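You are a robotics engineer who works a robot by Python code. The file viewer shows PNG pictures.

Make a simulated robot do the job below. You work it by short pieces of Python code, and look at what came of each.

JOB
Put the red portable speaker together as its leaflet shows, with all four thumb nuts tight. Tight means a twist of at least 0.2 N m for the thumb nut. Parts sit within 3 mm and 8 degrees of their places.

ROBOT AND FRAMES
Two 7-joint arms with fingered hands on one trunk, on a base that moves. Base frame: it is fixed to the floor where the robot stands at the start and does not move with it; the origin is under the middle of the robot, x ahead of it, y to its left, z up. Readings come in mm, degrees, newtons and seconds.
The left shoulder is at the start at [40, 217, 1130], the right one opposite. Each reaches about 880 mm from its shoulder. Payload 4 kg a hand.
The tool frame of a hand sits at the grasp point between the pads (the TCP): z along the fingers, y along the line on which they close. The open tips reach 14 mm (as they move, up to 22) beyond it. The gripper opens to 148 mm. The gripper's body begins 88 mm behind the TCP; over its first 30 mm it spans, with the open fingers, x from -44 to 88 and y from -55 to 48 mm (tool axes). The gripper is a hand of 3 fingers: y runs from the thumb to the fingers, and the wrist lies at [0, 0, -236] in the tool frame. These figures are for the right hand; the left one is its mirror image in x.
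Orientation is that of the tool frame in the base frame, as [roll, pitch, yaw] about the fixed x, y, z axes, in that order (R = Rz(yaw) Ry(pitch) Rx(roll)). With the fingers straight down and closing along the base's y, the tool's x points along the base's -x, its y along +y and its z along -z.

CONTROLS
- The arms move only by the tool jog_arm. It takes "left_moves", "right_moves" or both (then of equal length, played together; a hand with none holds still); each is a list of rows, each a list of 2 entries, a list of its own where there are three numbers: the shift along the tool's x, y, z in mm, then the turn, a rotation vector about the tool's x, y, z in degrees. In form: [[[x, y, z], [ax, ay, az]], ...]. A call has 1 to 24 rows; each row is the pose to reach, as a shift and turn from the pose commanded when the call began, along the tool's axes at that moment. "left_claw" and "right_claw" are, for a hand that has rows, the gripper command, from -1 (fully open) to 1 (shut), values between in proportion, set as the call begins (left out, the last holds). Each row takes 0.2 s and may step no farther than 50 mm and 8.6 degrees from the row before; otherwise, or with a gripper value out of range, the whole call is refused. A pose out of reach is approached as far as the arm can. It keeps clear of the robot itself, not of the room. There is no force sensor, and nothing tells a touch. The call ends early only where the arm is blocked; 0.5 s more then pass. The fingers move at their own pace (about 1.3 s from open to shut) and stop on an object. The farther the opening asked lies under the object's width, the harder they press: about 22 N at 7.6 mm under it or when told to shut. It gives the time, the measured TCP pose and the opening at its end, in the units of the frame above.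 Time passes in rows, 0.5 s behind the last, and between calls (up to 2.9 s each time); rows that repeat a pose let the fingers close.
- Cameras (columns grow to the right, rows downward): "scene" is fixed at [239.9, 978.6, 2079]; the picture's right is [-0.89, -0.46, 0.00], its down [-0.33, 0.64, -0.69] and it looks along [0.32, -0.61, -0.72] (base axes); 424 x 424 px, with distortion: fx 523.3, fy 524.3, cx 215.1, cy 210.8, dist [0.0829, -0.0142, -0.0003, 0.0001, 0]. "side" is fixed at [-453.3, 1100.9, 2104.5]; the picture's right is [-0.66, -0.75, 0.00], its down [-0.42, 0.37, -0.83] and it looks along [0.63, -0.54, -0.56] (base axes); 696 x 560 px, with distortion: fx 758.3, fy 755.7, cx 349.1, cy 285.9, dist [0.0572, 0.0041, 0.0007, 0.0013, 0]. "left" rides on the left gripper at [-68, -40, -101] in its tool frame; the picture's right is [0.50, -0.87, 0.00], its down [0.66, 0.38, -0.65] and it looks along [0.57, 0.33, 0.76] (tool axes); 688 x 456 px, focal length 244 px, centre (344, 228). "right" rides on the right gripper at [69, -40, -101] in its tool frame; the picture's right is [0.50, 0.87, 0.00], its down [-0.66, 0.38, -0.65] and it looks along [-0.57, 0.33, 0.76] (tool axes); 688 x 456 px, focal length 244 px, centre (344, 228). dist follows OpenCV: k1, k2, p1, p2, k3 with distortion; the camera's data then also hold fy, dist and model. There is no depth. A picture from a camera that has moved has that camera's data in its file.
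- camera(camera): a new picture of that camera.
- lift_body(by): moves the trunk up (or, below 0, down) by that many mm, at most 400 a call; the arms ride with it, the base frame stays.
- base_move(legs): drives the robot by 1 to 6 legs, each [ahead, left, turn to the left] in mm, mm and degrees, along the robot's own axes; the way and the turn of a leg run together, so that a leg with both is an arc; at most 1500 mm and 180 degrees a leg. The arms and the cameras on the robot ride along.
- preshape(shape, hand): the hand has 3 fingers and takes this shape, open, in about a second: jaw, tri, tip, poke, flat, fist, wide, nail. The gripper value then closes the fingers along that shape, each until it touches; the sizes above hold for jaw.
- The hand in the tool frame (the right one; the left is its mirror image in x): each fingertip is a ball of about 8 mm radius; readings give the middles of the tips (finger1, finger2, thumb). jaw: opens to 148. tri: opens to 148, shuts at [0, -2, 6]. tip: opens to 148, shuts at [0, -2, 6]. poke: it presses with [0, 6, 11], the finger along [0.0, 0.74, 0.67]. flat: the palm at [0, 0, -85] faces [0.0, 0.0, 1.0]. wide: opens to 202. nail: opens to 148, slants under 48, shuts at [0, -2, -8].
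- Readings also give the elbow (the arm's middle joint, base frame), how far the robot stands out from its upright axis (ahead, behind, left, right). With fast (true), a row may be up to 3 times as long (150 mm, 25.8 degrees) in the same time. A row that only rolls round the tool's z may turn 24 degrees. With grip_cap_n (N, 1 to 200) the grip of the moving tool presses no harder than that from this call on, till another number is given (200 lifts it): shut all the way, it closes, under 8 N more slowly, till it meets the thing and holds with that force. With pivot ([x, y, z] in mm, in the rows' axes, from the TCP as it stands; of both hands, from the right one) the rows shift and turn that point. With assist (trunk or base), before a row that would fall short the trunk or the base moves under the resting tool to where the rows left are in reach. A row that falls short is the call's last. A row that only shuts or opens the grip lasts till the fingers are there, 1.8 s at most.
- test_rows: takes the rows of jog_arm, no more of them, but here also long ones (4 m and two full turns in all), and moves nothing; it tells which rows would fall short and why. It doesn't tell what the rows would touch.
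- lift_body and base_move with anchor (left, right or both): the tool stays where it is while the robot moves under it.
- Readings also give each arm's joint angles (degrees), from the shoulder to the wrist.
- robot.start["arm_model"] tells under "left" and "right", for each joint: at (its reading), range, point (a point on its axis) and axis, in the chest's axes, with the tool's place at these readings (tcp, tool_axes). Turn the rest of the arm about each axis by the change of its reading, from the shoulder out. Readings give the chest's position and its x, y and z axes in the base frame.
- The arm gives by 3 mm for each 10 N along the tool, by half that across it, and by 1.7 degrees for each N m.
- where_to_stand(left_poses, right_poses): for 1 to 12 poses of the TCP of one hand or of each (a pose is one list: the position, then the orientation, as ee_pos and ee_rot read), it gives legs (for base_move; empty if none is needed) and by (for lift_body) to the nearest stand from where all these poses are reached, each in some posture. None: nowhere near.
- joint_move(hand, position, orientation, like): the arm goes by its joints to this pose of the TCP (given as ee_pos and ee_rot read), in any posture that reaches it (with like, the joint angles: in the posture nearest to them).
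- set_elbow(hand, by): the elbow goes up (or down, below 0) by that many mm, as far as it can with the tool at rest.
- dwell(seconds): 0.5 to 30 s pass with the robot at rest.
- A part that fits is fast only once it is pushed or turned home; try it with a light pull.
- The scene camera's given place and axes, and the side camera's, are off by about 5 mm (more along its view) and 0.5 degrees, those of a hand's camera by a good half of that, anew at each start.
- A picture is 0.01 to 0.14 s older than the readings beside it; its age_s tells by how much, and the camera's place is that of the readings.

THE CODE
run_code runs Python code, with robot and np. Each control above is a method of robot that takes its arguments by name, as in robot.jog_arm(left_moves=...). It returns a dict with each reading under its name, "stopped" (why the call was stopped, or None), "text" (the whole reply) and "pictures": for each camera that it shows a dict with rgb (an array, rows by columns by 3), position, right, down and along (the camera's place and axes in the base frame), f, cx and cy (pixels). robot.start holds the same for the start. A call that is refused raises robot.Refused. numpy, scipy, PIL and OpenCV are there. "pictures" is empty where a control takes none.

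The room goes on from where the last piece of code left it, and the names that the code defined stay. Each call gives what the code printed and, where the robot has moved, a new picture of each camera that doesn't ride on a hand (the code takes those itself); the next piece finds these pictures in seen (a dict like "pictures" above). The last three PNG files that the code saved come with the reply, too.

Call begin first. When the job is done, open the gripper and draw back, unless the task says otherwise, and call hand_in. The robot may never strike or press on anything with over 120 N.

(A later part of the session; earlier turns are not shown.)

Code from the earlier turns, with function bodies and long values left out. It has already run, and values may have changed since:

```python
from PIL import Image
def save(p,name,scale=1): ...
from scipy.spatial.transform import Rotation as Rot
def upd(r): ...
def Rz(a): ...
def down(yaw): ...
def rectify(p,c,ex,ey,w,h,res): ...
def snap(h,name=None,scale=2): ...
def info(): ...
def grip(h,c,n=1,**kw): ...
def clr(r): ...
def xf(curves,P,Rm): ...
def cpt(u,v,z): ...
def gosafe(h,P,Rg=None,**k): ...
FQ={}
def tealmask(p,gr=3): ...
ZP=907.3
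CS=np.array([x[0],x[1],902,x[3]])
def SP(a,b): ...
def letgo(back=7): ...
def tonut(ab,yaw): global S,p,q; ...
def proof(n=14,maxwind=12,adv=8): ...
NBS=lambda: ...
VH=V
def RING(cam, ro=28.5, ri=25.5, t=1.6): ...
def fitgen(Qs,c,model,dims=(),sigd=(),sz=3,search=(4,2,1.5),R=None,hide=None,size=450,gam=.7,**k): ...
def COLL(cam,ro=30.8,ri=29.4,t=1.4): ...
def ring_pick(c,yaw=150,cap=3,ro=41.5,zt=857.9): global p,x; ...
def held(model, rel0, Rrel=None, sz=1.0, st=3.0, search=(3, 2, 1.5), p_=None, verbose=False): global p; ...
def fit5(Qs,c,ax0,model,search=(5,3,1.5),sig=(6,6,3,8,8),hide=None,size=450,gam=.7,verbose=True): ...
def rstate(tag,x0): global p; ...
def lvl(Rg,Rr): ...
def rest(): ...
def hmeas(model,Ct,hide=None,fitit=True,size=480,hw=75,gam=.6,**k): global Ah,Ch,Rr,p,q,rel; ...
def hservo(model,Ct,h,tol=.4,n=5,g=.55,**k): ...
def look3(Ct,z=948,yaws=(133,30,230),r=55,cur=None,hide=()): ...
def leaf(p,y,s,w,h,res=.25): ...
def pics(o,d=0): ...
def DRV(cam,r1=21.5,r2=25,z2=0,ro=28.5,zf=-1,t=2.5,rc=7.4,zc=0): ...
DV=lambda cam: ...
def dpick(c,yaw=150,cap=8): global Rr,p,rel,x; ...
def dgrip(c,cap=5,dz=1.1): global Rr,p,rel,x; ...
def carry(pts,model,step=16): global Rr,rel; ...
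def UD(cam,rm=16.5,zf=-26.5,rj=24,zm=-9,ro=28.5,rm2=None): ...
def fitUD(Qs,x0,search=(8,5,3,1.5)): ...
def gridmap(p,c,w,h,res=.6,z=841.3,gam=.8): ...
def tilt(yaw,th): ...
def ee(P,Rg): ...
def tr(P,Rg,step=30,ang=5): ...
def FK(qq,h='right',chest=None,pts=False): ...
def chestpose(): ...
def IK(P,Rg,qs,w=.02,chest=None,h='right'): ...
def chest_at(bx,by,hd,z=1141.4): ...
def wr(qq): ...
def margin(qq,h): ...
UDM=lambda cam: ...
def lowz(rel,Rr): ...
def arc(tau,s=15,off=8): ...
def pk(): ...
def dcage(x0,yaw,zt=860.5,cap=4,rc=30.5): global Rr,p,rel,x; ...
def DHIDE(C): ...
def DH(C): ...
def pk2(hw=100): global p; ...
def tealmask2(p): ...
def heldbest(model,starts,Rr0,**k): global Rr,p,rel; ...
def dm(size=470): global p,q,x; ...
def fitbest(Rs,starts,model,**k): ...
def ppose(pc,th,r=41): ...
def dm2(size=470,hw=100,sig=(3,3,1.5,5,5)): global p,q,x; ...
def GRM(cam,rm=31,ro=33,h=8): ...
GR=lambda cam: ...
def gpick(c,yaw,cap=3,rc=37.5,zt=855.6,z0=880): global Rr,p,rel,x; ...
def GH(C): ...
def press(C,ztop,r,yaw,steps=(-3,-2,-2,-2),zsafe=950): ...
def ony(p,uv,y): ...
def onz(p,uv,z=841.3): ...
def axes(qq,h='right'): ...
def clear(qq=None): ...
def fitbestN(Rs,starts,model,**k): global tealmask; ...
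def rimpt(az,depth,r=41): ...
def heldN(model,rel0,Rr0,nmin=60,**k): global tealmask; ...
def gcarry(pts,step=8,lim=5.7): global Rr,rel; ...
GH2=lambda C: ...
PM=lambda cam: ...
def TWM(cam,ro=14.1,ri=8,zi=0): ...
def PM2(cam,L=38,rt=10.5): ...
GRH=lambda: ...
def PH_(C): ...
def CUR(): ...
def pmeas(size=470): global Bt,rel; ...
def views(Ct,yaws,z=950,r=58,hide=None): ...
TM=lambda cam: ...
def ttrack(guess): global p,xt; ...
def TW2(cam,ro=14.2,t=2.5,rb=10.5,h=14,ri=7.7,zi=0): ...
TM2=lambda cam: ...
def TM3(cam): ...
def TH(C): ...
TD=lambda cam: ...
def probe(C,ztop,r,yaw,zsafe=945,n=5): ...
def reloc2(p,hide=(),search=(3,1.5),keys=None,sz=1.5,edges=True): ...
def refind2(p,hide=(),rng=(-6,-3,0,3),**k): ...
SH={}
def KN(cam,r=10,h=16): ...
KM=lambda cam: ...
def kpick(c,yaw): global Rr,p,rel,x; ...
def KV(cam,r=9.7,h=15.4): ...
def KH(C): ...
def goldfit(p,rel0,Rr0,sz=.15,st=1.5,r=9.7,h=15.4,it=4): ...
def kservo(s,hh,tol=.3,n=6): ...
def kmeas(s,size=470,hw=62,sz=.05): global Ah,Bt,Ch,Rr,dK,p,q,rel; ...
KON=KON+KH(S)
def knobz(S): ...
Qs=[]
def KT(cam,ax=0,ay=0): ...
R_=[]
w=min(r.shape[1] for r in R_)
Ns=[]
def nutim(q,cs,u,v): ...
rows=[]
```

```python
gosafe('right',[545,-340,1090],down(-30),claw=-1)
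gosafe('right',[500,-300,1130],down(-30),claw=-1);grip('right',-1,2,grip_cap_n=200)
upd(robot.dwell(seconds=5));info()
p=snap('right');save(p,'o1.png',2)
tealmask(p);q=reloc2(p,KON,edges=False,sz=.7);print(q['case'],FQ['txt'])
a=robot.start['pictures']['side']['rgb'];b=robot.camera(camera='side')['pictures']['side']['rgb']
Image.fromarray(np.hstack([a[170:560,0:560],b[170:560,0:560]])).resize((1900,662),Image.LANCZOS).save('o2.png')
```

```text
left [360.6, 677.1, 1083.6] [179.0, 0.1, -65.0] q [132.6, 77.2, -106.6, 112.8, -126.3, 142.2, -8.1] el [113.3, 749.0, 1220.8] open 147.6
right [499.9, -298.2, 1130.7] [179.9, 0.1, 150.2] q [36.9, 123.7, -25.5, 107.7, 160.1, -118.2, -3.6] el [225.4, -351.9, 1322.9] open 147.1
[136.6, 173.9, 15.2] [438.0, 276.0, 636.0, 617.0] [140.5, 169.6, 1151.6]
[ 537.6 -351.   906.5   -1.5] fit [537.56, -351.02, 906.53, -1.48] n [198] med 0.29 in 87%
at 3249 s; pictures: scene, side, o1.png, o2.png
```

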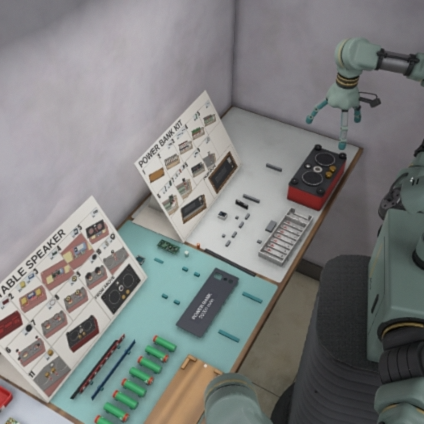

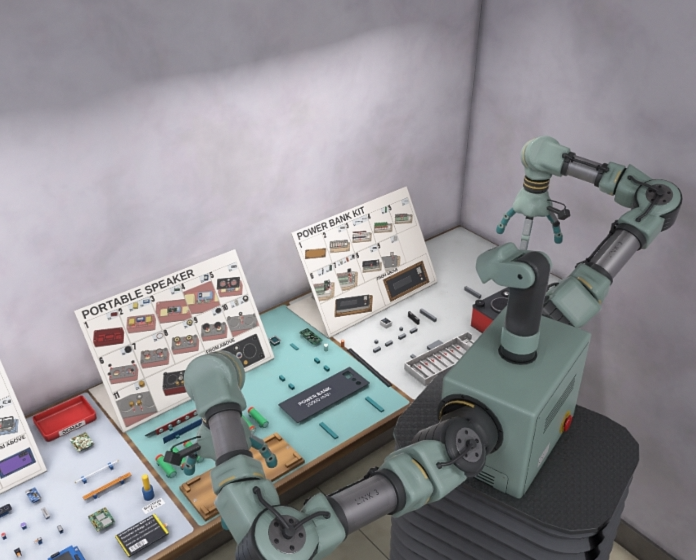

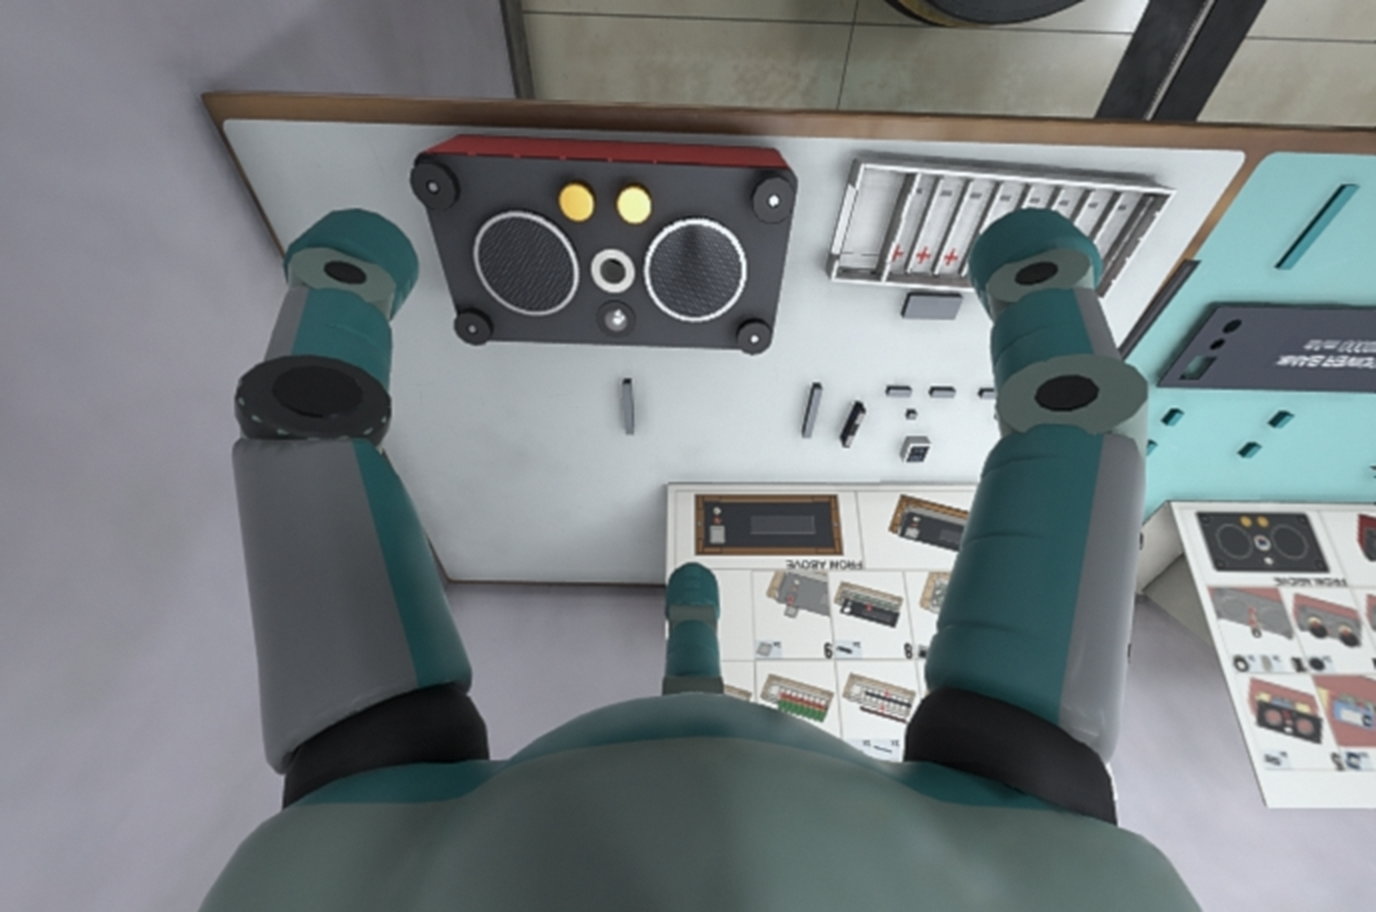

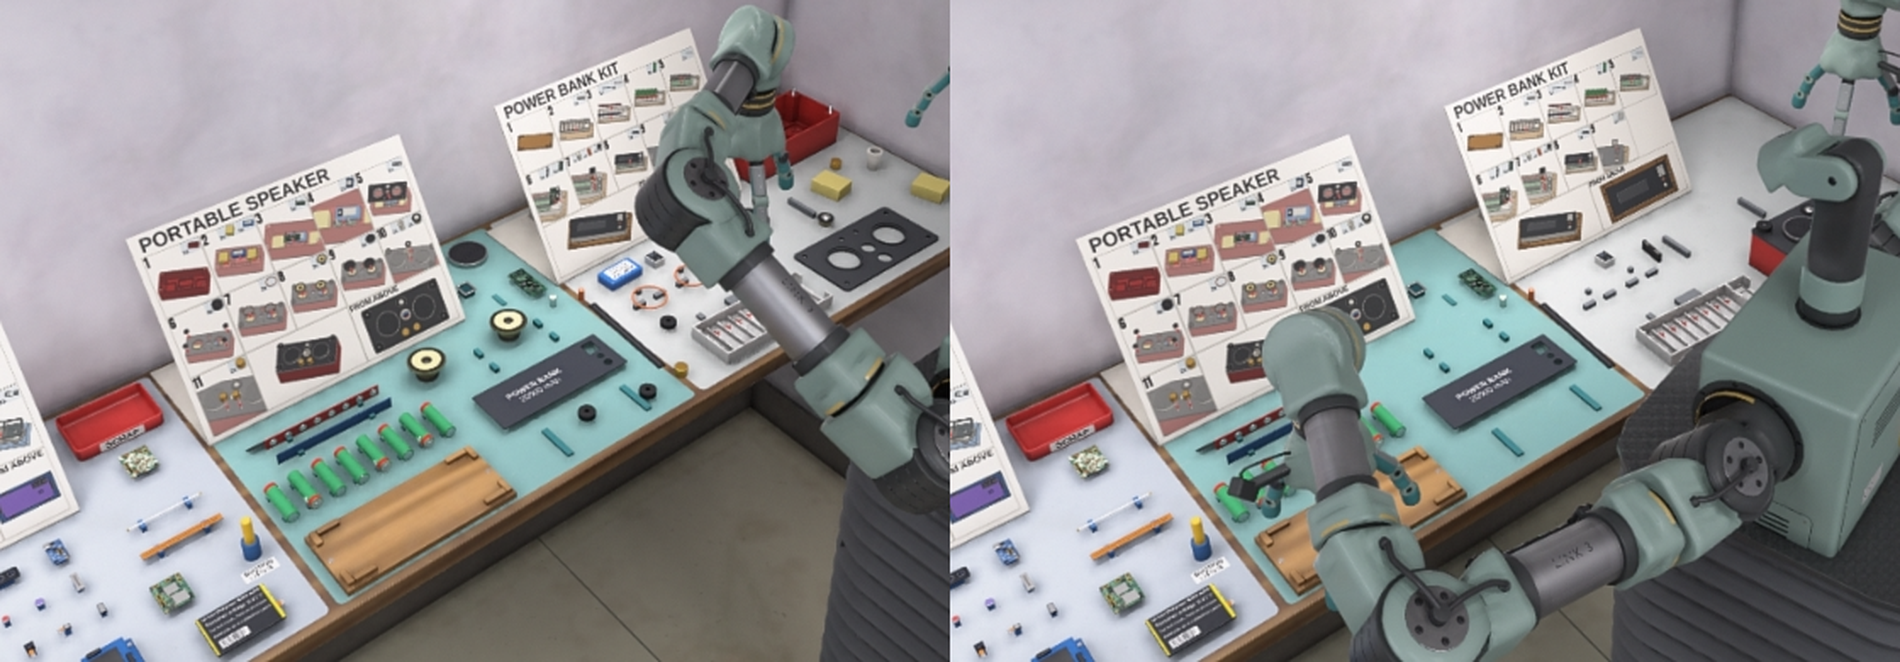

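Request:
hand_in()

```text
Handed in.
```

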